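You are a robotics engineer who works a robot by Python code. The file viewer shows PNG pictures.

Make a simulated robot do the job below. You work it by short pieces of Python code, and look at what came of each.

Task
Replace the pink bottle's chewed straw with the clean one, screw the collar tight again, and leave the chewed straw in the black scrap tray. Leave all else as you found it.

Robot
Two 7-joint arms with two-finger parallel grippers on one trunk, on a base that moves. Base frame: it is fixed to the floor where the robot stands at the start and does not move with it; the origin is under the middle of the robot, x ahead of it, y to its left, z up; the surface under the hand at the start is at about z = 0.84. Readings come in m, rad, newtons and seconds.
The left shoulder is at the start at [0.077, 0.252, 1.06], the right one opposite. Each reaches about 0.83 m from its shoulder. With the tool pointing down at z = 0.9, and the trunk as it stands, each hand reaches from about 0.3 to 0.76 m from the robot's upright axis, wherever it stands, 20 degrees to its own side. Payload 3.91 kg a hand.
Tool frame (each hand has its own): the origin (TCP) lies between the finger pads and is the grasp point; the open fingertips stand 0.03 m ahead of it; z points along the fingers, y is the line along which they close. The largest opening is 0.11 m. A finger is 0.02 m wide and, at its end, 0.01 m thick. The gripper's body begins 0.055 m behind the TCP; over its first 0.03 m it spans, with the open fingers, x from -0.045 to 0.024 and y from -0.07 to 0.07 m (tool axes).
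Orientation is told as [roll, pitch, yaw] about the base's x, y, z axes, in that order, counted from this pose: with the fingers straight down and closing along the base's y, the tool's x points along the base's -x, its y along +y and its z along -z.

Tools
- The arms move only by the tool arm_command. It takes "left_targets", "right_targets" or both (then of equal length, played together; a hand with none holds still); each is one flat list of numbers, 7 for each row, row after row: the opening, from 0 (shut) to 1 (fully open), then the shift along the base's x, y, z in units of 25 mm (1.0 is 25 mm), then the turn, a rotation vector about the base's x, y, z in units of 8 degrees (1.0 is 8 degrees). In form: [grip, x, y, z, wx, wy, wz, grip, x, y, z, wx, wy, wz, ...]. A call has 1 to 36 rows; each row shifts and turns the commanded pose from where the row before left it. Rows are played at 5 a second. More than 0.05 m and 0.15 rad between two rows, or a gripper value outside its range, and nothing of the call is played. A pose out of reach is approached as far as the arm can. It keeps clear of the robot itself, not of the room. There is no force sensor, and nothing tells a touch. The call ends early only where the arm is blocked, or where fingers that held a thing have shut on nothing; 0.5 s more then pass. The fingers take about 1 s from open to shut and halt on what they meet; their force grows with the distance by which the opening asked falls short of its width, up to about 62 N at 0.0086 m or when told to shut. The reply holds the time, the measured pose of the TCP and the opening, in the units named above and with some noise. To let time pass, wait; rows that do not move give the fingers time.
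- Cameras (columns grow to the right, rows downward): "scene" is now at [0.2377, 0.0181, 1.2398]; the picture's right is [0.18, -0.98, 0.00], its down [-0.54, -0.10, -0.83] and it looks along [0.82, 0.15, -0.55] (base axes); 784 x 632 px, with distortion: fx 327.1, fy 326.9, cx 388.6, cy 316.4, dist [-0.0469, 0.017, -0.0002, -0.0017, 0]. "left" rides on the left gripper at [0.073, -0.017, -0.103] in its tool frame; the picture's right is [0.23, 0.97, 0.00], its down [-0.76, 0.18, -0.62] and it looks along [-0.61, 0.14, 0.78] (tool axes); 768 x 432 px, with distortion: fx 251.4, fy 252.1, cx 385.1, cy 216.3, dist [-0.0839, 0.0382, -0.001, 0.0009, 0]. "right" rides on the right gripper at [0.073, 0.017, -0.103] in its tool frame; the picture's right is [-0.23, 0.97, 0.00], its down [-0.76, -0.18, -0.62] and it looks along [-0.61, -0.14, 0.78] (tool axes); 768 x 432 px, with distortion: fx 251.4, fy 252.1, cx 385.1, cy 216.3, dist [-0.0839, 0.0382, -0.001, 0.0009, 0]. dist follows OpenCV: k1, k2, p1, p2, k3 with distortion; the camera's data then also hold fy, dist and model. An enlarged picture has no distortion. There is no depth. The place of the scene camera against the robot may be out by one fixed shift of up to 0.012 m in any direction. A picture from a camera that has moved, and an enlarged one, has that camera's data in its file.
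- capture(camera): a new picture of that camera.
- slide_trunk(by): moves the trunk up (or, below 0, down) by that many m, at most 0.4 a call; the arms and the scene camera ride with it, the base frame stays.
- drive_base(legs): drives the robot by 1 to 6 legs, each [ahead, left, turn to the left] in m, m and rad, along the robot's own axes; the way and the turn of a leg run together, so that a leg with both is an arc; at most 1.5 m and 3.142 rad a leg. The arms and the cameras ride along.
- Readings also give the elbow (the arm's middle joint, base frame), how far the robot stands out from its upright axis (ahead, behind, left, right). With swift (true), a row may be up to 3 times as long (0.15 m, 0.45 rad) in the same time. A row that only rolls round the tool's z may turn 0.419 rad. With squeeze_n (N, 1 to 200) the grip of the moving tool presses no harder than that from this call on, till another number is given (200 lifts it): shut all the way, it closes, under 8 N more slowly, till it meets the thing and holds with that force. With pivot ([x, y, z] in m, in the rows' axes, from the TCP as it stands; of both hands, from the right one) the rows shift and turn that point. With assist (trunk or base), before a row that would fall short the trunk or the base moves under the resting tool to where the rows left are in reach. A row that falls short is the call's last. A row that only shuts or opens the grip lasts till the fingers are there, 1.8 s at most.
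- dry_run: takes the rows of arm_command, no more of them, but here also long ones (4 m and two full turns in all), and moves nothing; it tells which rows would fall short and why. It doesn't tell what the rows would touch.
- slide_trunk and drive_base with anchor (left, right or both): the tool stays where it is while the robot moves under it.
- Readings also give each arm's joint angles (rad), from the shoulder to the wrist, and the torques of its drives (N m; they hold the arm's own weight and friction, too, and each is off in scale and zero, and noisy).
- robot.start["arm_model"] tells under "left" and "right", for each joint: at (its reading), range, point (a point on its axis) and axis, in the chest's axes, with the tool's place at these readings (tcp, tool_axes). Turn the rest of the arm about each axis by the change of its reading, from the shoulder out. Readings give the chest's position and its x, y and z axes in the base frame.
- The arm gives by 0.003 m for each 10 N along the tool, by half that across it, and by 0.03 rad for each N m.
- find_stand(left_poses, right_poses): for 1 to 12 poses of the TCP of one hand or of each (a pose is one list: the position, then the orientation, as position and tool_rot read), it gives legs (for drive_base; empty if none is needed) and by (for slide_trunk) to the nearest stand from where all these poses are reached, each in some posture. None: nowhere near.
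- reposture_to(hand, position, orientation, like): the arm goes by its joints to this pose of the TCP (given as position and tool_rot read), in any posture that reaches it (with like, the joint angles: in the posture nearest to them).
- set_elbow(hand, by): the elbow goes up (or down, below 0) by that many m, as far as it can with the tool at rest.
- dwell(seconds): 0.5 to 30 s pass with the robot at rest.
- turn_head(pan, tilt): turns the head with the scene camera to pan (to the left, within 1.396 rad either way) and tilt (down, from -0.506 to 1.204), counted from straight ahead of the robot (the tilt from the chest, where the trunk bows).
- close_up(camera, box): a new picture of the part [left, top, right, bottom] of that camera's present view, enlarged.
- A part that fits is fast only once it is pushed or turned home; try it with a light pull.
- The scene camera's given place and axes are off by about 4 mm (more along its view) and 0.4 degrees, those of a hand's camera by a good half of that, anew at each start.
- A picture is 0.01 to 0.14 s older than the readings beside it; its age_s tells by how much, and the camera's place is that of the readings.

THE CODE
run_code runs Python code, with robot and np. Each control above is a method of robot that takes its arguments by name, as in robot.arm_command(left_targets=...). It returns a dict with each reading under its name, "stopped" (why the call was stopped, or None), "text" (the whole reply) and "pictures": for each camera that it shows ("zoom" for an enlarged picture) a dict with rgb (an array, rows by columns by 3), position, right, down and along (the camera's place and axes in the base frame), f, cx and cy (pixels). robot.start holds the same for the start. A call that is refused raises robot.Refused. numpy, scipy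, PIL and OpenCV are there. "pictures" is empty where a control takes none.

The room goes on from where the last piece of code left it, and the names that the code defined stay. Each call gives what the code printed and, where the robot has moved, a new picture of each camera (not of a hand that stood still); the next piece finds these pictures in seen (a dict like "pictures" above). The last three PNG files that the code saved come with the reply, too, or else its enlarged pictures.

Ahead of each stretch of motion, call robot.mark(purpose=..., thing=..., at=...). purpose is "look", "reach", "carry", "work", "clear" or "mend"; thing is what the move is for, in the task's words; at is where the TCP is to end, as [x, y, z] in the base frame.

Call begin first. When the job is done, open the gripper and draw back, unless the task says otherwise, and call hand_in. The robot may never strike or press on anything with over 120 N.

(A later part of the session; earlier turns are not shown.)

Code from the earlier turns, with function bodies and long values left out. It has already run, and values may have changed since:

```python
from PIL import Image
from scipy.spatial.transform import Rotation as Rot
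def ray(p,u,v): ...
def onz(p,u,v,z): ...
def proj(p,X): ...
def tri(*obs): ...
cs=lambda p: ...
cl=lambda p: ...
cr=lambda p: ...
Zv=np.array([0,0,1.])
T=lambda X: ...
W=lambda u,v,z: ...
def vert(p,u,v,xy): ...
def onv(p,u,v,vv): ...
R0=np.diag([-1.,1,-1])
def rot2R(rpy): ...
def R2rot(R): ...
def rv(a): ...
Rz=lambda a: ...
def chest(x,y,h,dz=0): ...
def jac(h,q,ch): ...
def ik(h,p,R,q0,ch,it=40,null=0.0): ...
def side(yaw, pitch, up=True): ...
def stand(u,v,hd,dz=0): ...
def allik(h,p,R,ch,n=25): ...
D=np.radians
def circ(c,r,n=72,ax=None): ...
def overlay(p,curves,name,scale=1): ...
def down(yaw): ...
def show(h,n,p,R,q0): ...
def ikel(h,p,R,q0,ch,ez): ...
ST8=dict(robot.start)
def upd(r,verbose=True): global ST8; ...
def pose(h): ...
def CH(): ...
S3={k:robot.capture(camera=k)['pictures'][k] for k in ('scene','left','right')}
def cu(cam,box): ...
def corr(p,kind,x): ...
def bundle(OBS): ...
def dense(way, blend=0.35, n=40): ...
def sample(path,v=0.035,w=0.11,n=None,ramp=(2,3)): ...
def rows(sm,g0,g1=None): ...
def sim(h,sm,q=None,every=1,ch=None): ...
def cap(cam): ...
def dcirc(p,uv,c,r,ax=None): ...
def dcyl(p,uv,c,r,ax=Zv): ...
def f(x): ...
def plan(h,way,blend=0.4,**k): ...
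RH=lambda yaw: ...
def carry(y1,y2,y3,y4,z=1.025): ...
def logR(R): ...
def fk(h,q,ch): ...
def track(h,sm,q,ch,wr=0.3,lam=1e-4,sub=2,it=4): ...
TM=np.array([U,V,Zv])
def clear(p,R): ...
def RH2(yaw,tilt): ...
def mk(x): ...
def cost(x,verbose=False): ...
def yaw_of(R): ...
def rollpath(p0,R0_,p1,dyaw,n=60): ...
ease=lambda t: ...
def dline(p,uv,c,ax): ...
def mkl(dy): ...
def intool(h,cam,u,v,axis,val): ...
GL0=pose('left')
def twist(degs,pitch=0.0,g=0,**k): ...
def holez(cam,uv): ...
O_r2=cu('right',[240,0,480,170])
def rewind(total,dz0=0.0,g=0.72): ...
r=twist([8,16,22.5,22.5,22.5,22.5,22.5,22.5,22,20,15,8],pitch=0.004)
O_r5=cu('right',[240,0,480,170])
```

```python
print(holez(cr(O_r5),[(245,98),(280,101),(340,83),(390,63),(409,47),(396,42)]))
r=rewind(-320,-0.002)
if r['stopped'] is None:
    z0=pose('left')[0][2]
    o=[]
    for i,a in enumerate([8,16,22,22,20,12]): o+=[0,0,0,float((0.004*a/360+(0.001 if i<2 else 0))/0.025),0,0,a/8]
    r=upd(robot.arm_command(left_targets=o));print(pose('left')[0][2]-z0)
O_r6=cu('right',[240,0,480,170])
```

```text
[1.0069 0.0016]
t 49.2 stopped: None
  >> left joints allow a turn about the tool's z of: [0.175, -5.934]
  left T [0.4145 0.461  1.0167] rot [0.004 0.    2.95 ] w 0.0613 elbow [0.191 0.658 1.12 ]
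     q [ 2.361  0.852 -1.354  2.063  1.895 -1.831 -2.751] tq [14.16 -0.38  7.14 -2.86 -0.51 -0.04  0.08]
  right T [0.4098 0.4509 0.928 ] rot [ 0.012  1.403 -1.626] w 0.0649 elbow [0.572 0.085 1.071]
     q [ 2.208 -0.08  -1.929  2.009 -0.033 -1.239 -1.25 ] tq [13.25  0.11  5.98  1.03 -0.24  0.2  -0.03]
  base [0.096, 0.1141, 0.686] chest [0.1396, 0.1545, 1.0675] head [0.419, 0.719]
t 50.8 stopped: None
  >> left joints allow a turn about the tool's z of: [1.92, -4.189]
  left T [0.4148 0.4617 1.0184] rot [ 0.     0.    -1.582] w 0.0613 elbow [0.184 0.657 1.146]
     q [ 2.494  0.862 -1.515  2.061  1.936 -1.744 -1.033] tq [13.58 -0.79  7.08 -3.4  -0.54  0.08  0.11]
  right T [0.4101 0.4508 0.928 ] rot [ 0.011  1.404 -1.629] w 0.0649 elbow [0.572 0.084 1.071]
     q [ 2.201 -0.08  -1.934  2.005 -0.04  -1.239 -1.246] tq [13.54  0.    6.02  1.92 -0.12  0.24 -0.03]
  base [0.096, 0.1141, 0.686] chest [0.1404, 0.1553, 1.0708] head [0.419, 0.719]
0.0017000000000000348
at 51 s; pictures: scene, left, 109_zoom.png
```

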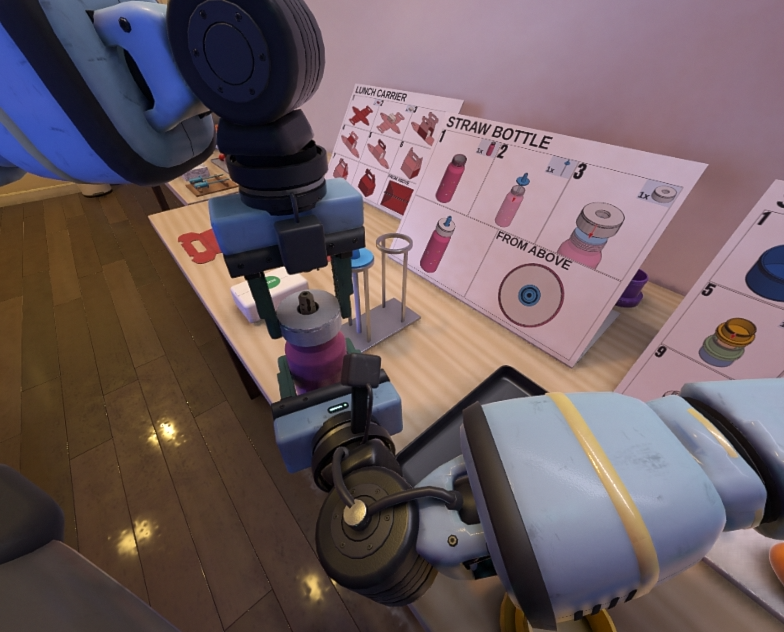

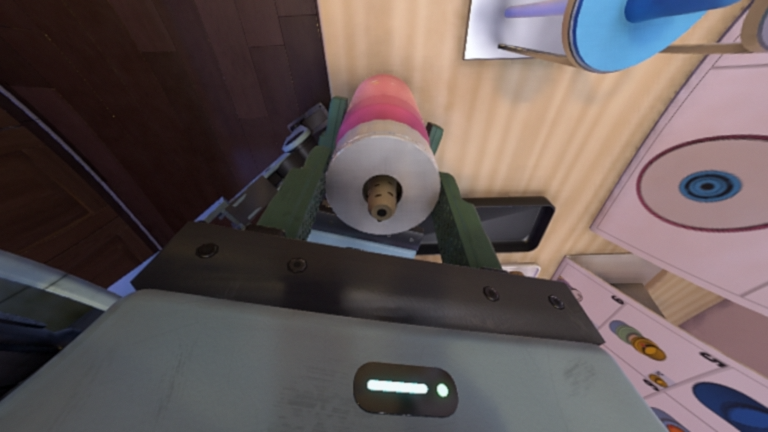

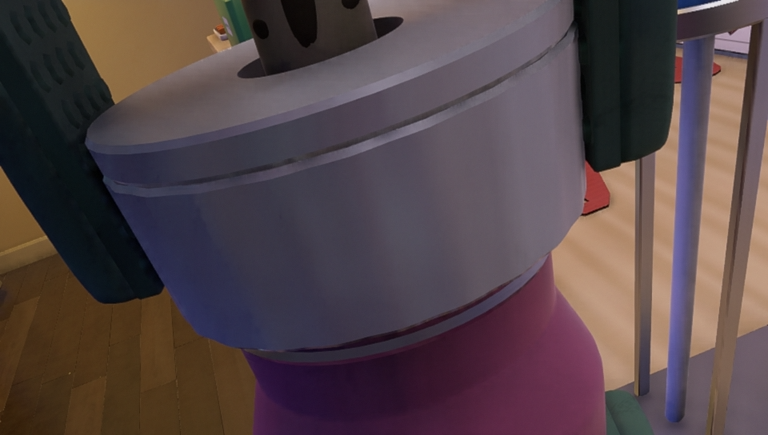

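```python
print(holez(cr(O_r6),[(237,73),(270,75),(330,59),(385,35),(403,21),(390,17)]))
FREE=pose('left');FREE_l=cu('left',[290,85,480,255])
c=cs(S3['scene'])
print('cheese',[T(onz(c,*uv,.842)).round(3) for uv in [(251,323),(309,298)]])
PK=W(.415,.625,0.873)
pl,Rl=pose('left');Rk=Rz(yaw_of(Rl))@R0
sm=plan('left',[(pl+[0,0,.075],Rk),(np.r_[PK[:2],1.08],Rk),(PK+[0,0,.012],Rk)],[0.3,0.35],v=0.03,ramp=(4,4))
sim('left',sm,every=2);print(robot.dry_run(left_targets=rows(sm,0))['text'])
```

```text
[1.0093 0.0007]
cheese [array([0.404, 0.683, 0.842]), array([0.514, 0.679, 0.842])]
0 [0.415 0.462 1.018] [ 0.  0. -1.] 0.0 [ 2.49  0.86 -1.52  2.06  1.93 -1.74 -1.03] el [0.185 0.658 1.145]
2 [0.415 0.462 1.036] [ 0.  0. -1.] 0.0 [ 2.52  0.85 -1.5   2.04  1.97 -1.77 -1.04] el [0.186 0.655 1.153]
4 [0.415 0.462 1.075] [ 0.  0. -1.] 0.0 [ 2.58  0.82 -1.47  1.96  2.03 -1.84 -1.05] el [0.188 0.648 1.17 ]
6 [0.415 0.514 1.089] [ 0.  0. -1.] 0.0 [ 2.59  0.89 -1.46  1.86  1.99 -1.91 -1.21] el [0.167 0.657 1.164]
8 [0.415 0.571 1.084] [ 0.  0. -1.] 0.0 [ 2.56  0.96 -1.48  1.77  1.92 -1.95 -1.39] el [0.148 0.666 1.152]
10 [0.415 0.616 1.055] [ 0.  0. -1.] 0.0 [ 2.51  1.03 -1.51  1.72  1.83 -1.92 -1.53] el [0.133 0.673 1.134]
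12 [0.415 0.625 0.999] [ 0.  0. -1.] 0.0 [ 2.42  1.08 -1.55  1.78  1.76 -1.81 -1.55] el [0.121 0.679 1.112]
14 [0.415 0.625 0.942] [ 0.  0. -1.] 0.0 [ 2.32  1.12 -1.59  1.84  1.69 -1.69 -1.54] el [0.114 0.682 1.092]
16 [0.415 0.625 0.902] [ 0.  0. -1.] 0.0 [ 2.26  1.13 -1.63  1.86  1.64 -1.61 -1.54] el [0.112 0.683 1.079]
18 [0.415 0.625 0.885] [ 0.  0. -1.] 0.0 [ 2.23  1.13 -1.64  1.86  1.61 -1.57 -1.54] el [0.112 0.684 1.074]
every row is in reach
at 51 s; pictures: scene, 111_zoom.png
```

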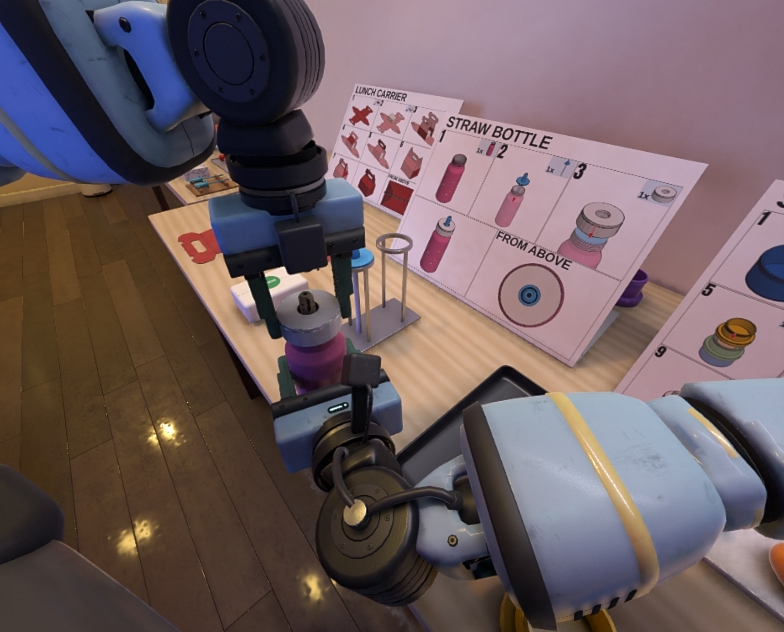

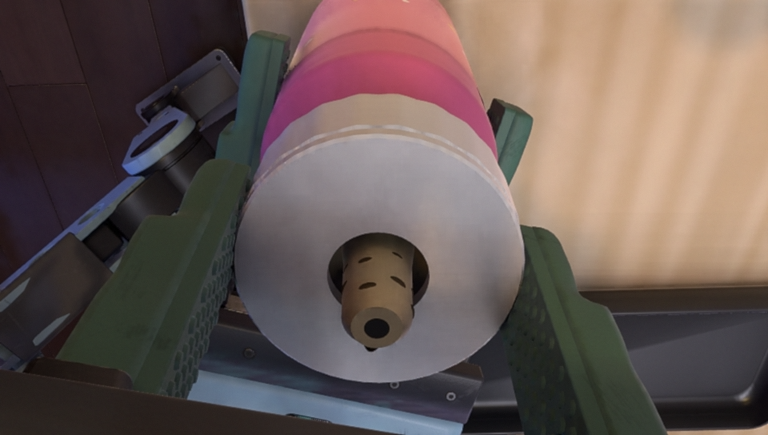

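```python
PK=W(.412,.595,0.8728);yk=yaw_of(Rl)+D(45)
sm=plan('left',[(pl+[0,0,.075],Rk),(np.r_[PK[:2],1.08],Rz(yk-D(8))@R0),(PK+[0,0,.06],Rz(yk)@R0),(PK,Rz(yk)@R0)],[0.3,0.35,0.3],v=0.032,ramp=(4,6))
robot.mark(purpose='carry',thing='collar',at=list(map(float,PK)))
r=upd(robot.arm_command(left_targets=rows(sm,0)))
print('err',pose('left')[0]-sm[-1][0],logR(pose('left')[1]@sm[-1][1].T))
Q_r=cu('right',[240,0,480,170]);Q_s=cu('scene',[255,275,375,395]);Q_l=cu('left',[290,85,480,255])
```

```text
t 54.9 stopped: None
  >> left joints allow a turn about the tool's z of: [2.269, -3.665]
  left T [0.4113 0.5944 0.8745] rot [-0.005  0.003 -0.801] w 0.0613 elbow [0.117 0.681 1.078]
     q [ 2.269  1.11  -1.721  1.943  1.616 -1.524 -0.661] tq [14.02 -0.39  8.03 -0.29 -0.05  0.08  0.12]
  right T [0.4097 0.4504 0.9279] rot [ 0.018  1.406 -1.619] w 0.0649 elbow [0.571 0.085 1.068]
     q [ 2.203 -0.08  -1.934  2.009 -0.044 -1.243 -1.246] tq [12.94  0.56  6.09  0.9  -0.16  0.21 -0.03]
  base [0.096, 0.1141, 0.686] chest [0.1405, 0.1554, 1.0704] head [0.419, 0.719]
err [-0.0006 -0.0007  0.0017] [-0.0013  0.0057 -0.0044]
at 55 s; pictures: scene, left, 115_zoom.png, 116_zoom.png, 117_zoom.png
```

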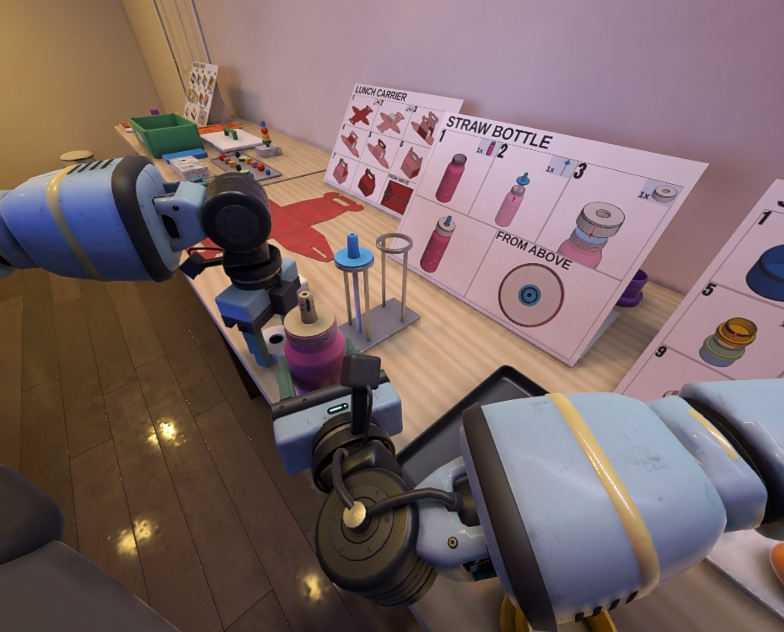

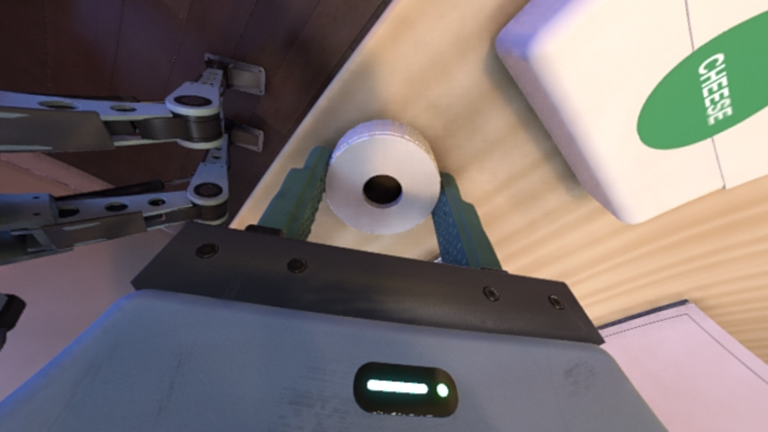

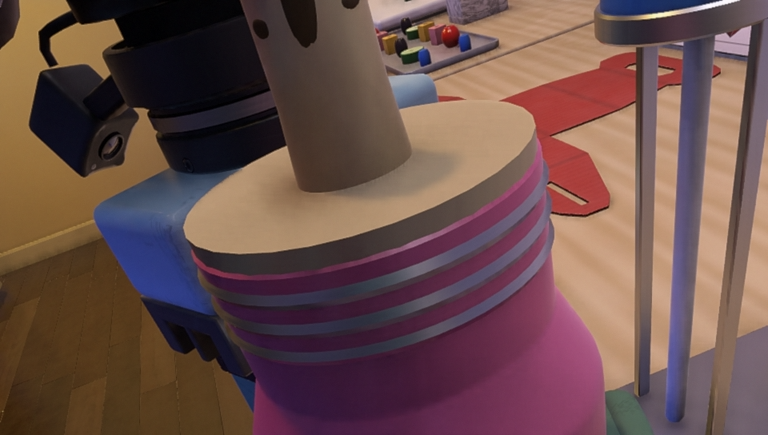

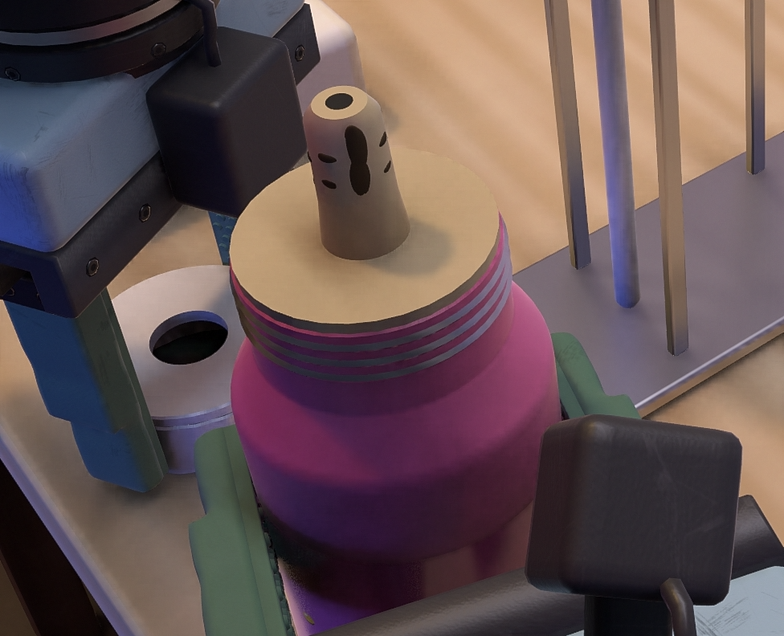

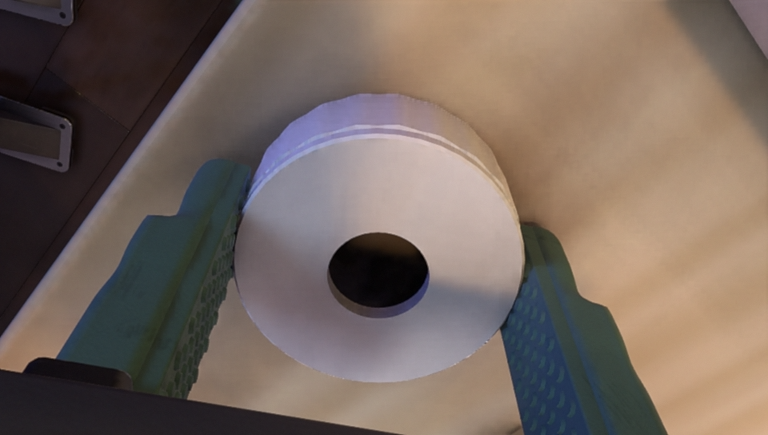

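```python
from scipy.spatial import cKDTree
def boxpts(a,b,s=0.012):
    g=[np.linspace(x,y,max(2,int(abs(y-x)/s)+1)) for x,y in zip(a,b)];return np.array(np.meshgrid(*g)).reshape(3,-1).T
def cylpts(a,b,r,s=0.012):
    a,b=np.array(a),np.array(b);ax=(b-a)/np.linalg.norm(b-a);e=np.cross(ax,[.3,.5,.1]);e/=np.linalg.norm(e);M=np.c_[e,np.cross(ax,e),ax]
    o=[circ(a+(b-a)*t,r,max(6,int(6.3*r/s)),M) for t in np.linspace(0,1,max(2,int(np.linalg.norm(b-a)/s)+1))]
    o+=[circ(c_,r*f,12,M) for c_ in (a,b) for f in (0,.5)];return np.vstack(o)
def armpts(h,q,ch,w=0.02):
    p,R,pts,axs=fk(h,q,ch);cy=-.017 if h=='left' else .017
    parts=dict(fing=np.vstack([boxpts([-.01,s*w/2,-.055],[.01,s*(w/2+.014),.03]) for s in (1,-1)])@R.T+p,
      body=np.vstack([boxpts([-.024,-.07,-.112],[.024,.07,-.055]),boxpts([-.048,-.02,-.11],[-.024,.02,-.06]),cylpts([0,0,-.11],[0,0,-.16],.042)])@R.T+p,
      cam=boxpts([.06,cy-.02,-.135],[.102,cy+.02,-.09])@R.T+p,wrist=cylpts(pts[5]-axs[5]*.05,pts[5]+axs[5]*.05,.045))
    d=pts[3]-pts[5];d/=np.linalg.norm(d)
    parts['fore']=np.vstack([cylpts(pts[5],pts[5]+d*.1,.04),cylpts(pts[5]+d*.1,pts[5]+d*.22,.07),cylpts(pts[5]+d*.22,pts[5]+d*.36,.06)])
    parts['upper']=cylpts(pts[1],pts[3],.06,.02);return parts
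BX=W(.4135,.46,0);SX=W(.5278,.5397,0)
def statics(straw=True):
    o={'R'+k:v for k,v in armpts('right',ST8['right_joint angles'],CH(),.066).items()}
    o['bottle']=np.vstack([cylpts(BX+Zv*.84,BX+Zv*.96,.033),cylpts(BX+Zv*.96,BX+Zv*.991,.027)])
    o['stand']=np.vstack([cylpts(SX+Zv*.84,SX+Zv*.99,.028),cylpts(W(.5996,.54,.84),W(.5996,.54,.987),.028)]+([cylpts(SX+Zv*.99,SX+Zv*1.022,.008)] if straw else []))
    o['sheet']=np.array([W(.728+(z-.84)*.58,v,z) for z in np.arange(.84,1.105,.012) for v in np.arange(.1,.7,.012)])
    o['cheese']=boxpts([.40,.68,.84],[.515,.76,.88])@TM
    return {k:cKDTree(v) for k,v in o.items()}
def check(sm,q,S,w=0.02,extra=None,every=2):
    Q,E,EL=track('left',sm,q,CH(),lam=1e-3,it=8)
    for i in sorted(set(range(0,len(sm),every))|{len(sm)-1}):
        A=armpts('left',Q[i],CH(),w)
        if extra is not None: A['held']=extra@sm[i][1].T+sm[i][0]
        d=sorted((round(float(t.query(v)[0].min()),3),a,b) for a,v in A.items() for b,t in S.items())
        print(i,T(sm[i][0]).round(3),Q[i].round(2),'elz',EL[i][2].round(2),round(E[i],3),d[:3])
    return Q[-1]
SS=statics()
RS=side(D(-59),D(12),False);GP=BX+Zv*1.0125;PS=GP-0.015*RS[:,2]
pl,Rl=pose('left')
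def slerpR(Ra,Rb,t): return rv(t*Rot.from_matrix(Rb@Ra.T).as_rotvec())@Ra
smA=plan('left',[(pl+[0,0,.06],slerpR(Rl,RS,0.05)),(PS-0.115*RS[:,2]+[0,0,0.005],slerpR(Rl,RS,0.85)),(PS-0.045*RS[:,2],RS)],0.5,v=0.03,w=0.13)
qA=check(smA,ST8['left_joint angles'],SS,w=0.08)
straw=(np.vstack([cylpts(GP-Zv*.16,GP+Zv*.014,.004),cylpts(GP-Zv*.0215,GP-Zv*.0185,.0255)])-PS)@RS
def hold(g,yaw,swing):
    R=side(D(yaw),D(12+swing),False);return (g-0.015*R[:,2],R)
wayB=[hold(GP+Zv*.185,-59,0),hold(W(.55,.35,1.19),-35,12),hold(W(.61,.31,1.02),-8,45),hold(W(.612,.305,.925),0,72),hold(W(.612,.305,.885),0,80)]
smB=sample(dense([(PS,RS)]+wayB,[.15,.5,.5,.5]),v=0.035,w=0.12);print()
qB=check(smB,qA,SS,extra=straw)
```

```text
0 [0.411 0.594 0.874] [ 2.27  1.11 -1.72  1.94  1.62 -1.52 -0.66] elz 1.08 0.0 [(0.046, 'body', 'Rfing'), (0.05, 'body', 'stand'), (0.05, 'fing', 'cheese')]
2 [0.411 0.594 0.903] [ 2.31  1.12 -1.69  1.94  1.68 -1.56 -0.68] elz 1.09 0.0 [(0.051, 'fing', 'cheese'), (0.052, 'body', 'bottle'), (0.052, 'body', 'stand')]
4 [0.4   0.59  0.948] [ 2.35  1.23 -1.6   1.94  1.87 -1.53 -0.76] elz 1.09 0.0 [(0.056, 'fing', 'Rfing'), (0.068, 'fing', 'stand'), (0.069, 'fing', 'bottle')]
6 [0.386 0.584 0.977] [ 2.34  1.34 -1.54  1.93  2.07 -1.44 -0.87] elz 1.08 0.0 [(0.054, 'fing', 'Rfing'), (0.066, 'fing', 'bottle'), (0.071, 'fing', 'stand')]
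8 [0.373 0.578 1.002] [ 2.32  1.44 -1.51  1.93  2.29 -1.36 -0.98] elz 1.07 0.0 [(0.069, 'fing', 'bottle'), (0.07, 'fing', 'Rfing'), (0.076, 'fing', 'stand')]
10 [0.362 0.568 1.024] [ 2.28  1.53 -1.51  1.94  2.52 -1.26 -1.11] elz 1.07 0.0 [(0.071, 'fing', 'bottle'), (0.084, 'fing', 'Rfing'), (0.084, 'fing', 'stand')]
12 [0.362 0.546 1.036] [ 2.24  1.58 -1.55  2.    2.75 -1.13 -1.27] elz 1.06 0.0 [(0.064, 'fing', 'bottle'), (0.084, 'fing', 'stand'), (0.09, 'fing', 'Rfing')]
14 [0.38  0.516 1.027] [ 2.19  1.54 -1.59  2.06  2.86 -0.98 -1.38] elz 1.06 0.0 [(0.035, 'fing', 'bottle'), (0.065, 'fing', 'stand'), (0.066, 'fing', 'Rbody')]
15 [0.383 0.51  1.025] [ 2.18  1.53 -1.6   2.07  2.86 -0.95 -1.4 ] elz 1.06 0.007 [(0.029, 'fing', 'bottle'), (0.06, 'fing', 'Rbody'), (0.062, 'fing', 'stand')]

0 [0.406 0.473 1.016] [ 2.18  1.53 -1.6   2.07  2.86 -0.95 -1.4 ] elz 1.06 0.0 [(0.0, 'held', 'bottle'), (0.016, 'fing', 'bottle'), (0.029, 'held', 'Rfing')]
2 [0.406 0.473 1.05 ] [ 2.22  1.45 -1.57  2.13  2.84 -0.83 -1.28] elz 1.07 0.0 [(0.004, 'held', 'bottle'), (0.029, 'held', 'Rfing'), (0.042, 'fing', 'bottle')]
4 [0.406 0.473 1.117] [ 2.35  1.42 -1.49  2.09  2.83 -0.89 -1.07] elz 1.08 0.0 [(0.004, 'held', 'bottle'), (0.033, 'held', 'Rfing'), (0.056, 'held', 'Rbody')]
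6 [0.407 0.472 1.185] [ 2.48  1.34 -1.42  2.    2.81 -0.95 -0.88] elz 1.1 0.0 [(0.031, 'held', 'bottle'), (0.077, 'held', 'Rcam'), (0.082, 'held', 'Rbody')]
8 [0.453 0.432 1.199] [ 2.6   1.2  -1.49  2.03  2.55 -0.77 -0.55] elz 1.13 0.0 [(0.049, 'held', 'bottle'), (0.061, 'held', 'Rcam'), (0.083, 'held', 'Rbody')]
10 [0.504 0.388 1.192] [ 2.79  1.   -1.69  2.05  2.21 -0.61 -0.11] elz 1.18 0.0 [(0.07, 'held', 'Rcam'), (0.073, 'held', 'Rbody'), (0.082, 'held', 'bottle')]
12 [0.545 0.354 1.161] [ 2.96  0.78 -1.91  2.03  1.92 -0.55  0.35] elz 1.24 0.0 [(0.061, 'held', 'Rbody'), (0.076, 'cam', 'Rcam'), (0.084, 'held', 'Rcam')]
14 [0.57  0.334 1.114] [ 2.97  0.59 -1.99  1.99  1.76 -0.63  0.67] elz 1.27 0.001 [(0.048, 'held', 'Rbody'), (0.05, 'cam', 'Rcam'), (0.074, 'held', 'Rfing')]
16 [0.589 0.321 1.063] [ 2.94  0.41 -2.05  1.91  1.78 -0.73  0.81] elz 1.28 0.0 [(0.043, 'cam', 'Rcam'), (0.044, 'held', 'Rbody'), (0.059, 'body', 'Rfore')]
18 [0.602 0.311 1.014] [ 2.87  0.25 -2.08  1.77  1.9  -0.87  0.83] elz 1.27 0.0 [(0.034, 'cam', 'Rfore'), (0.041, 'body', 'Rfore'), (0.041, 'held', 'Rbody')]
20 [0.608 0.307 0.968] [ 2.76  0.14 -2.08  1.6   2.04 -1.03  0.77] elz 1.24 0.0 [(0.024, 'cam', 'Rfore'), (0.041, 'body', 'Rfore'), (0.045, 'held', 'Rbody')]
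22 [0.611 0.305 0.925] [ 2.63  0.05 -2.1   1.42  2.14 -1.17  0.7 ] elz 1.21 0.0 [(0.026, 'cam', 'Rfore'), (0.05, 'body', 'Rfore'), (0.056, 'held', 'Rbody')]
24 [0.613 0.305 0.9  ] [ 2.56  0.01 -2.11  1.34  2.17 -1.23  0.65] elz 1.18 0.0 [(0.031, 'cam', 'Rfore'), (0.046, 'fore', 'Rcam'), (0.06, 'body', 'Rfore')]
at 55 s; pictures: none, as the robot has not moved
```

```python
PIT=21;YS=-64;OFF=0.017
RS=side(D(YS),D(PIT),False);GP=BX+Zv*1.0135;PS=GP-OFF*RS[:,2]
smA=plan('left',[(pl+[0,0,.07],slerpR(Rl,RS,0.05)),(PS-0.10*RS[:,2]+[0,0,-0.005],slerpR(Rl,RS,0.85)),(PS-0.03*RS[:,2],RS)],0.5,v=0.03,w=0.13)
qA=check(smA,ST8['left_joint angles'],SS,w=0.08,every=3)
straw=(np.vstack([cylpts(GP-Zv*.161,GP+Zv*.013,.004),cylpts(GP-Zv*.0225,GP-Zv*.0195,.0255)])-PS)@RS
def hold(g,yaw,swing):
    R=side(D(yaw),D(PIT+swing),False);return (g-OFF*R[:,2],R)
wayB=[hold(GP+Zv*.185,YS,0),hold(W(.56,.36,1.19),-32,12),hold(W(.615,.32,1.02),-3,45),hold(W(.613,.306,.925),2,72),hold(W(.612,.305,.885),2,80)]
smB=sample(dense([(PS,RS)]+wayB,[.15,.5,.5,.5]),v=0.035,w=0.12);print()
qB=check(smB,qA,SS,extra=straw)
print(robot.dry_run(left_targets=rows(smA[::2]+smB,0.5))['text'])
```

```text
0 [0.411 0.594 0.874] [ 2.27  1.11 -1.72  1.94  1.62 -1.52 -0.66] elz 1.08 0.0 [(0.046, 'body', 'Rfing'), (0.05, 'body', 'stand'), (0.05, 'fing', 'cheese')]
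3 [0.409 0.593 0.932] [ 2.35  1.14 -1.65  1.93  1.76 -1.59 -0.7 ] elz 1.09 0.0 [(0.056, 'body', 'stand'), (0.058, 'fing', 'cheese'), (0.06, 'body', 'bottle')]
6 [0.392 0.579 0.988] [ 2.36  1.29 -1.53  1.91  2.07 -1.5  -0.85] elz 1.09 0.0 [(0.055, 'fing', 'Rfing'), (0.06, 'fing', 'bottle'), (0.063, 'fing', 'stand')]
9 [0.377 0.562 1.027] [ 2.32  1.42 -1.48  1.91  2.4  -1.37 -1.01] elz 1.08 0.0 [(0.061, 'fing', 'bottle'), (0.069, 'fing', 'stand'), (0.08, 'fing', 'Rfing')]
12 [0.385 0.518 1.037] [ 2.23  1.46 -1.5   2.    2.67 -1.14 -1.17] elz 1.07 0.0 [(0.039, 'fing', 'bottle'), (0.063, 'fing', 'stand'), (0.075, 'fing', 'Rbody')]
14 [0.394 0.499 1.03 ] [ 2.2   1.44 -1.52  2.03  2.71 -1.05 -1.22] elz 1.07 0.0 [(0.026, 'fing', 'bottle'), (0.059, 'fing', 'stand'), (0.061, 'fing', 'Rbody')]

0 [0.407 0.474 1.02 ] [ 2.2   1.44 -1.52  2.03  2.71 -1.05 -1.22] elz 1.07 0.0 [(0.0, 'held', 'bottle'), (0.02, 'fing', 'bottle'), (0.029, 'held', 'Rfing')]
2 [0.407 0.474 1.054] [ 2.25  1.38 -1.49  2.07  2.69 -0.99 -1.11] elz 1.07 0.0 [(0.004, 'held', 'bottle'), (0.028, 'held', 'Rfing'), (0.043, 'fing', 'bottle')]
4 [0.407 0.474 1.123] [ 2.37  1.33 -1.42  2.    2.71 -1.08 -0.94] elz 1.09 0.0 [(0.004, 'held', 'bottle'), (0.034, 'held', 'Rfing'), (0.056, 'held', 'Rbody')]
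6 [0.409 0.473 1.192] [ 2.49  1.25 -1.36  1.89  2.72 -1.16 -0.79] elz 1.11 0.0 [(0.034, 'held', 'bottle'), (0.077, 'held', 'Rcam'), (0.084, 'held', 'Rbody')]
8 [0.46  0.434 1.203] [ 2.62  1.1  -1.44  1.92  2.46 -0.97 -0.45] elz 1.14 0.0 [(0.051, 'held', 'bottle'), (0.066, 'held', 'Rcam'), (0.084, 'held', 'Rbody')]
10 [0.512 0.394 1.195] [ 2.76  0.93 -1.6   1.94  2.17 -0.83 -0.05] elz 1.19 0.0 [(0.076, 'held', 'Rbody'), (0.079, 'held', 'Rcam'), (0.084, 'held', 'bottle')]
12 [0.551 0.365 1.166] [ 2.87  0.74 -1.76  1.92  1.96 -0.82  0.32] elz 1.23 0.0 [(0.066, 'held', 'Rbody'), (0.092, 'held', 'Rcam'), (0.092, 'held', 'Rfing')]
14 [0.576 0.345 1.122] [ 2.9   0.56 -1.87  1.87  1.88 -0.87  0.57] elz 1.26 0.0 [(0.053, 'held', 'Rbody'), (0.078, 'cam', 'Rcam'), (0.079, 'held', 'Rfing')]
16 [0.594 0.331 1.071] [ 2.87  0.39 -1.95  1.77  1.9  -0.96  0.72] elz 1.27 0.0 [(0.048, 'held', 'Rbody'), (0.066, 'cam', 'Rcam'), (0.073, 'held', 'Rfing')]
18 [0.607 0.319 1.02 ] [ 2.8   0.23 -1.99  1.62  1.99 -1.08  0.76] elz 1.25 0.0 [(0.044, 'held', 'Rbody'), (0.051, 'cam', 'Rfore'), (0.056, 'body', 'Rfore')]
20 [0.612 0.311 0.972] [ 2.68  0.11 -2.02  1.43  2.11 -1.24  0.71] elz 1.22 0.0 [(0.037, 'cam', 'Rfore'), (0.047, 'held', 'Rbody'), (0.055, 'body', 'Rfore')]
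22 [0.614 0.306 0.927] [ 2.55  0.   -2.04  1.24  2.2  -1.39  0.64] elz 1.18 0.0 [(0.036, 'cam', 'Rfore'), (0.056, 'fore', 'Rcam'), (0.057, 'held', 'Rbody')]
24 [0.615 0.305 0.902] [ 2.48 -0.05 -2.06  1.14  2.22 -1.45  0.59] elz 1.16 0.0 [(0.038, 'fore', 'Rcam'), (0.042, 'cam', 'Rfore'), (0.061, 'upper', 'Rcam')]
every row is in reach
at 55 s; pictures: scene
```

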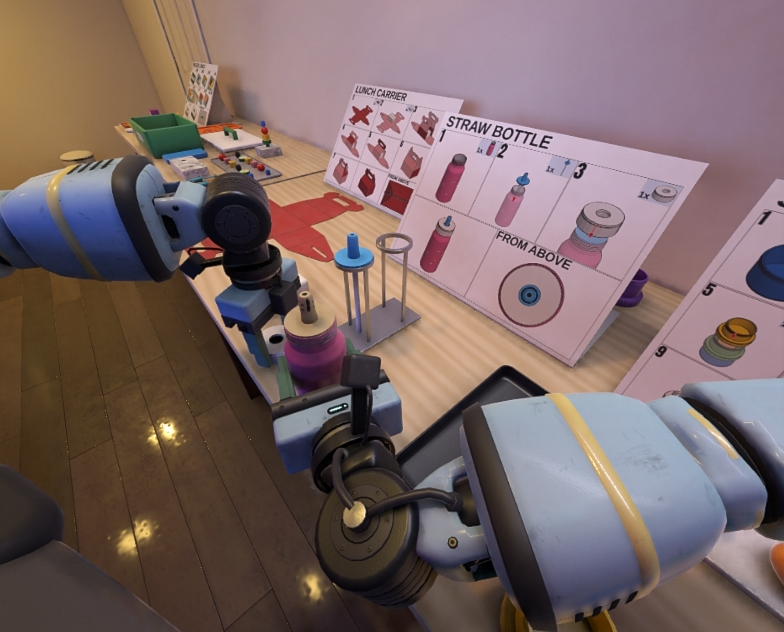

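```python
robot.mark(purpose='clear',thing='collar',at=list(map(float,PK)))
r=upd(robot.arm_command(left_targets=[0,0,0,-0.0012/0.025,0,0,0, 0.75,0,0,0,0,0,0]))
PARK=pose('left');PARK_l=cu('left',[290,85,480,255])
pl,Rl=pose('left')
smA=plan('left',[(pl+[0,0,.07],slerpR(Rl,RS,0.05)),(PS-0.10*RS[:,2]+[0,0,-0.005],slerpR(Rl,RS,0.85)),(PS-0.02*RS[:,2],RS)],0.5,v=0.03,w=0.13)
n=len(smA)-1;g=np.interp(np.arange(n),[3,n-4],[.75,.33])
robot.mark(purpose='reach',thing='chewed straw',at=list(map(float,PS)))
r=upd(robot.arm_command(left_targets=rows(smA,g)))
print('err',pose('left')[0]-smA[-1][0],logR(pose('left')[1]@smA[-1][1].T))
R_s=cu('scene',[240,250,380,380]);R_l=cu('left',[290,85,480,255])
```

```text
t 55.6 stopped: None
  >> left joints allow a turn about the tool's z of: [2.269, -3.665]
  left T [0.4119 0.5936 0.8725] rot [-0.005  0.003 -0.801] w 0.0821 elbow [0.117 0.681 1.078]
     q [ 2.265  1.11  -1.721  1.944  1.614 -1.522 -0.661] tq [13.56 -0.98  7.86 -0.57  0.03 -0.02  0.09]
  right T [0.4097 0.4504 0.9279] rot [ 0.018  1.406 -1.619] w 0.0649 elbow [0.571 0.085 1.068]
     q [ 2.203 -0.08  -1.934  2.009 -0.044 -1.243 -1.246] tq [13.18  0.24  6.    0.75 -0.08  0.23  0.02]
  base [0.096, 0.1141, 0.686] chest [0.1405, 0.1554, 1.0704] head [0.419, 0.719]
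t 59.0 stopped: None
  >> left joints allow a turn about the tool's z of: [1.745, -4.189]
  left T [0.3975 0.4925 1.0275] rot [-0.007 -1.203 -0.856] w 0.0363 elbow [0.011 0.679 1.067]
     q [ 2.162  1.424 -1.491  2.044  2.693 -1.019 -1.206] tq [ 9.27  0.74  7.68 -0.72  0.81  0.44  0.07]
  right T [0.4106 0.4499 0.9278] rot [ 0.018  1.406 -1.619] w 0.0649 elbow [0.572 0.083 1.07 ]
     q [ 2.197 -0.082 -1.937  2.007 -0.047 -1.243 -1.244] tq [13.2   0.32  6.37  0.08 -0.37  0.19  0.03]
  base [0.096, 0.1141, 0.686] chest [0.1402, 0.1544, 1.0714] head [0.419, 0.719]
err [-0.0012  0.0012  0.0007] [-0.0007  0.0027  0.0065]
at 59 s; pictures: scene, left, 122_zoom.png, 124_zoom.png, 125_zoom.png
```

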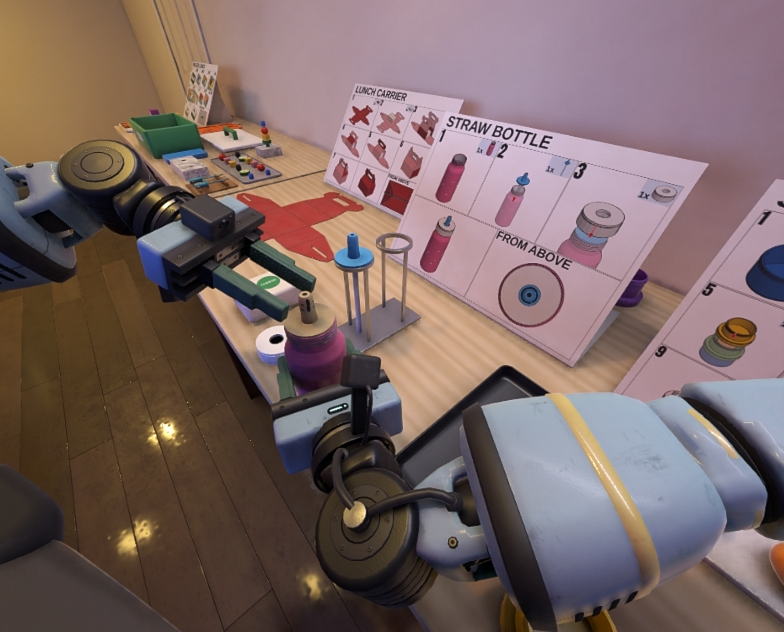

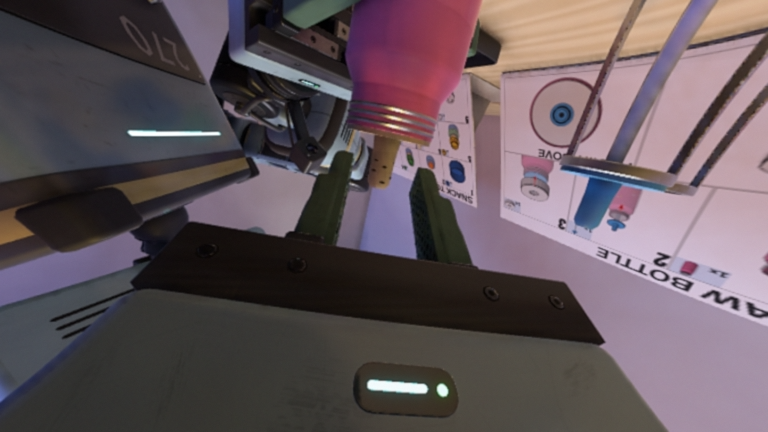

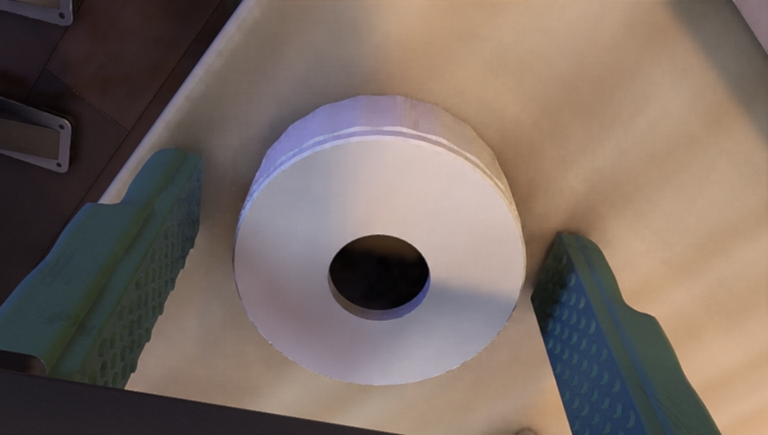

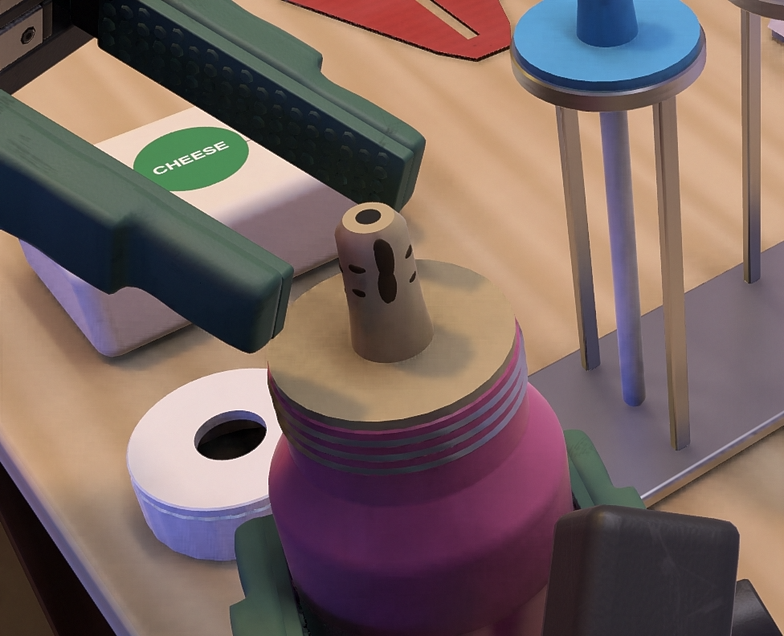

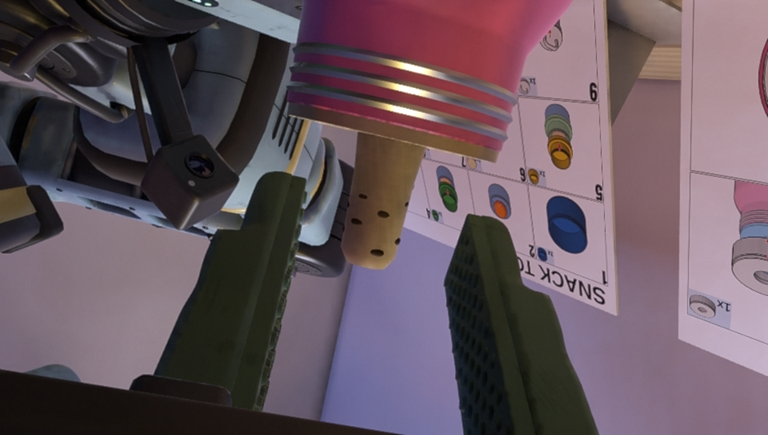

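```python
def nl(p):
    q=dict(p);q['position']=np.array(p['position'])+pose('left')[1]@np.array([-0.0004,0.001,0]);return q
X,e=tri((nl(R_l),368,264),(cs(R_s),369,217));p,R=pose('left');print(T(X),e,R.T@(X-p))
Y=intool('left',nl(R_l),378,205,2,0.038);print(Y)
d=R@np.array([0,Y[1],0.021])
sm=plan('left',[(p+d,R)],v=0.01,ramp=(1,2))
assert abs(Y[1])<0.004
r=upd(robot.arm_command(left_targets=rows(sm,0.33,0.27)+[0,0,0,0,0,0,0],squeeze_n=25))
S_s=cu('scene',[240,250,380,380]);S_r=cu('right',[240,0,480,170])
```

```text
[0.4141 0.4595 1.0274] [0.0017, 0.0017] [-0.0131  0.0002  0.0345]
[ 0.0032 -0.0017  0.038 ]
t 61.1 stopped: None
  >> left joints allow a turn about the tool's z of: [1.745, -4.363]
  left T [0.4044 0.4749 1.0189] rot [-0.009 -1.202 -0.856] w 0.015 elbow [0.024 0.679 1.063]
     q [ 2.14   1.4   -1.492  2.086  2.667 -0.953 -1.19 ] tq [10.02  0.96  7.89  0.05  0.79  0.36  0.09]
  right T [0.4104 0.4498 0.9278] rot [ 0.022  1.405 -1.615] w 0.0649 elbow [0.572 0.083 1.07 ]
     q [ 2.197 -0.082 -1.937  2.007 -0.047 -1.243 -1.244] tq [13.33  0.43  5.91  0.77 -0.16  0.18  0.03]
  base [0.096, 0.1141, 0.686] chest [0.1402, 0.1543, 1.0714] head [0.419, 0.719]
at 61 s; pictures: scene, left, 128_zoom.png, 129_zoom.png
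```

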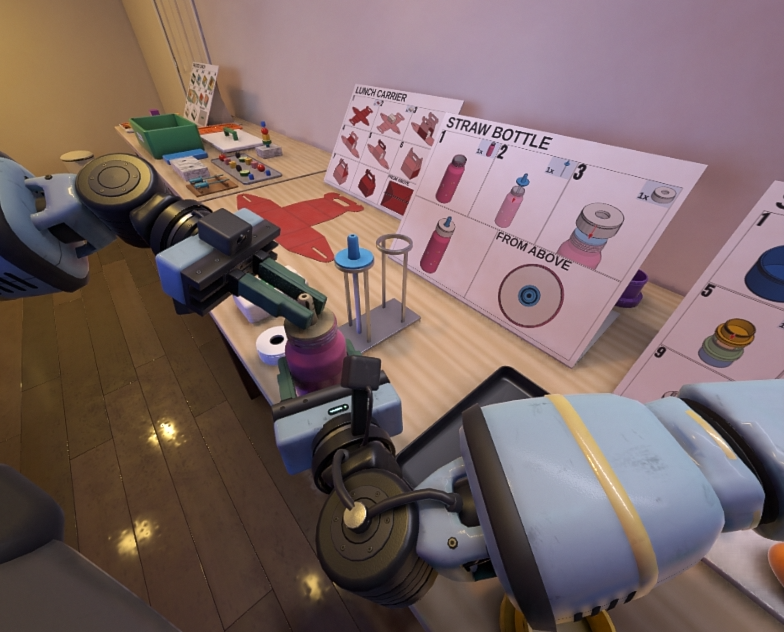

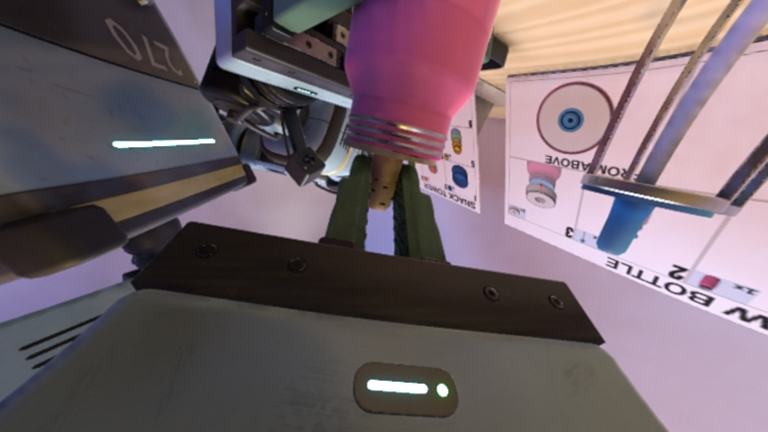

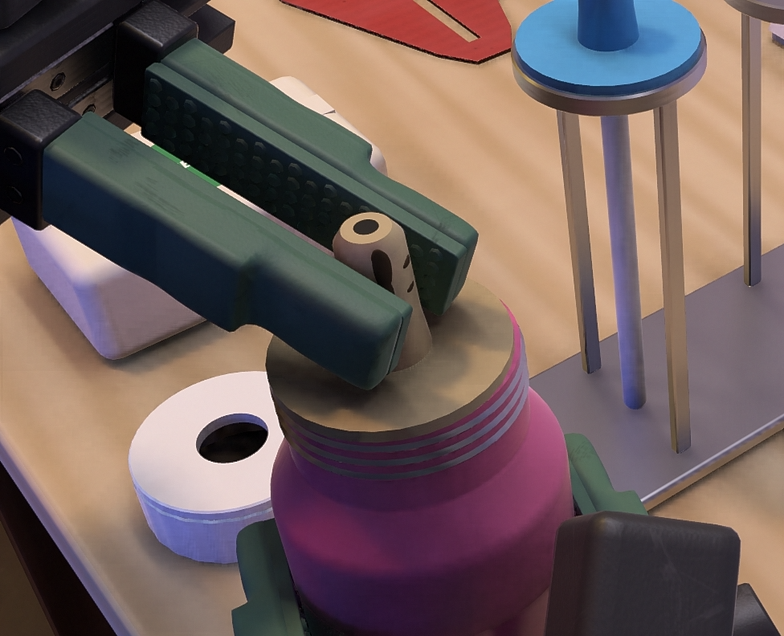

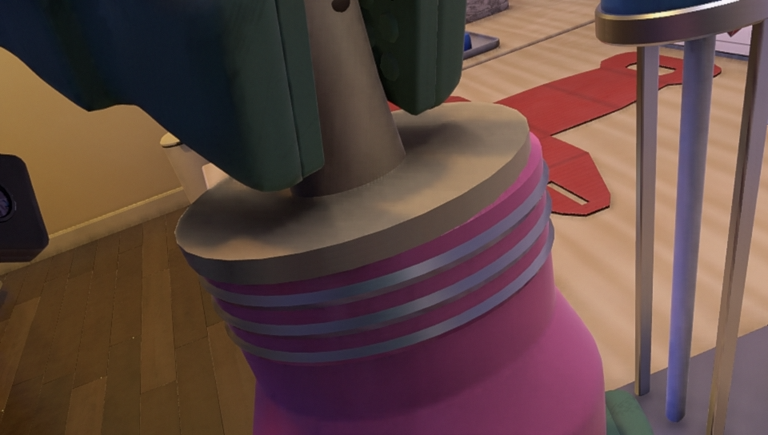

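```python
p,R=pose('left')
wayB=[(p+Zv*.185,R),hold(W(.56,.36,1.19),-32,12),hold(W(.615,.32,1.02),-3,45),hold(W(.614,.309,.95),1,66)]
smB=plan('left',wayB,[.15,.5,.5],v=0.035,w=0.12,ramp=(3,3))
check(smB,ST8['left_joint angles'],SS,extra=straw,every=30)
robot.mark(purpose='carry',thing='chewed straw',at=list(map(float,hold(W(.612,.305,.874),2,81)[0])))
r=upd(robot.arm_command(left_targets=rows(smB,0)))
print('err',pose('left')[0]-smB[-1][0],logR(pose('left')[1]@smB[-1][1].T))
T_l=nl(cap('left'));p,R=pose('left')
sa=(np.array([GP+Zv*.013,GP-Zv*.161])-PS)@RS
tray=np.array([W(.4225,.343,.86),W(.4225,.259,.86),W(.645,.259,.86),W(.645,.343,.86),W(.4225,.343,.86)])
dl=lambda C:np.vstack([np.linspace(a,b,20) for a,b in zip(C[:-1],C[1:])])
overlay(T_l,[dl(sa@R.T+p),dl(tray)],'o1.png')
T_r=cr(cap('right'));overlay(T_r,[dl(sa@R.T+p)[:8]],'o2.png')
```

```text
0 [0.404 0.475 1.019] [ 2.14  1.4  -1.49  2.09  2.67 -0.95 -1.19] elz 1.06 0.0 [(0.001, 'held', 'bottle'), (0.008, 'fing', 'bottle'), (0.026, 'held', 'Rfing')]
23 [0.613 0.309 0.967] [ 2.63  0.09 -1.98  1.38  2.1  -1.31  0.71] elz 1.21 0.0 [(0.038, 'cam', 'Rfore'), (0.044, 'held', 'Rbody'), (0.056, 'body', 'Rfore')]
t 66.0 stopped: None
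  >> left joints allow a turn about the tool's z of: [3.665, -2.618]
  left T [0.614  0.3074 0.9674] rot [ 0.003 -0.057  0.26 ] w 0.015 elbow [0.36  0.497 1.168]
     q [ 2.475  0.133 -1.758  1.377  1.888 -1.466  0.777] tq [18.04  1.9   6.85 -2.91 -0.1   0.15  0.05]
  right T [0.4104 0.45   0.9278] rot [ 0.018  1.407 -1.618] w 0.0649 elbow [0.572 0.084 1.073]
     q [ 2.197 -0.08  -1.934  2.007 -0.045 -1.241 -1.248] tq [12.89  0.28  5.88  0.72 -0.14  0.17  0.08]
  base [0.0961, 0.1142, 0.686] chest [0.1404, 0.1545, 1.0705] head [0.419, 0.719]
err [ 0.0013 -0.0013  0.0004] [ 0.0041 -0.0037 -0.0052]
at 66 s; pictures: scene, left, o1.png, o2.png
```

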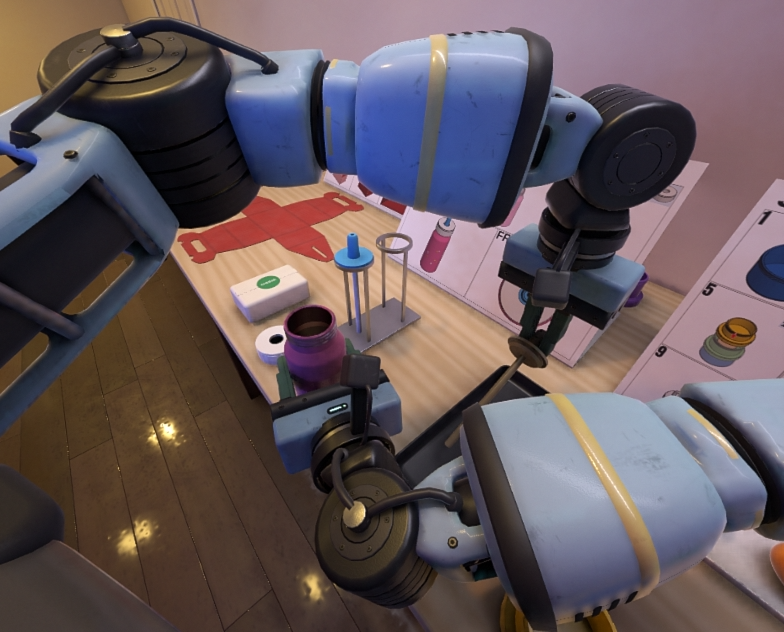

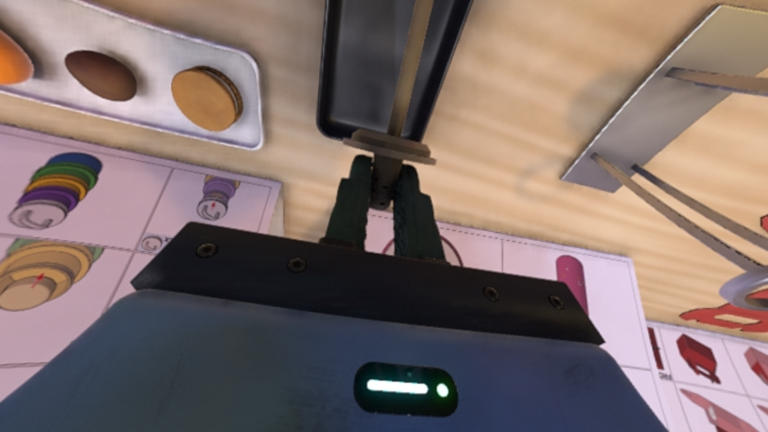

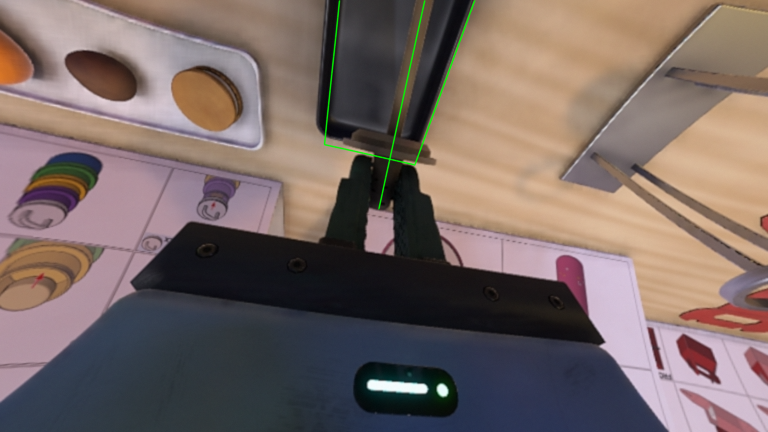

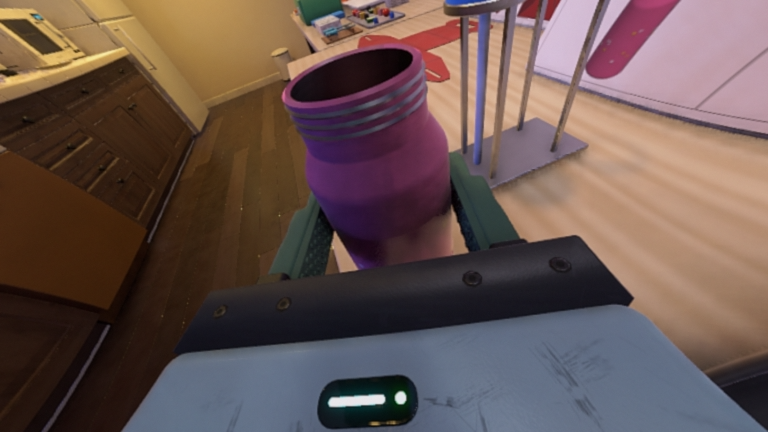

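```python
U_s=cu('scene',[390,320,570,480]);overlay(cs(U_s),[dl(sa@R.T+p),dl(tray)],'o1.png')
U_l=nl(cu('left',[280,0,520,170]));overlay(U_l,[dl(tray)],'o2.png')
for z in (.856,.86): print([T(onz(T_l,*uv,z)).round(3) for uv in [(325,5),(316,120),(338,140),(424,135),(472,2)]])
OPEN_r=cu('right',[240,0,480,170]);Image.fromarray(OPEN_r['rgb']).save('o3.png')
```

```text
[array([0.547, 0.25 , 0.856]), array([0.626, 0.25 , 0.856]), array([0.64 , 0.27 , 0.856]), array([0.617, 0.343, 0.856]), array([0.523, 0.343, 0.856])]
[array([0.547, 0.25 , 0.86 ]), array([0.625, 0.25 , 0.86 ]), array([0.638, 0.271, 0.86 ]), array([0.616, 0.342, 0.86 ]), array([0.523, 0.342, 0.86 ])]
at 66 s; pictures: o1.png, o2.png, o3.png
```

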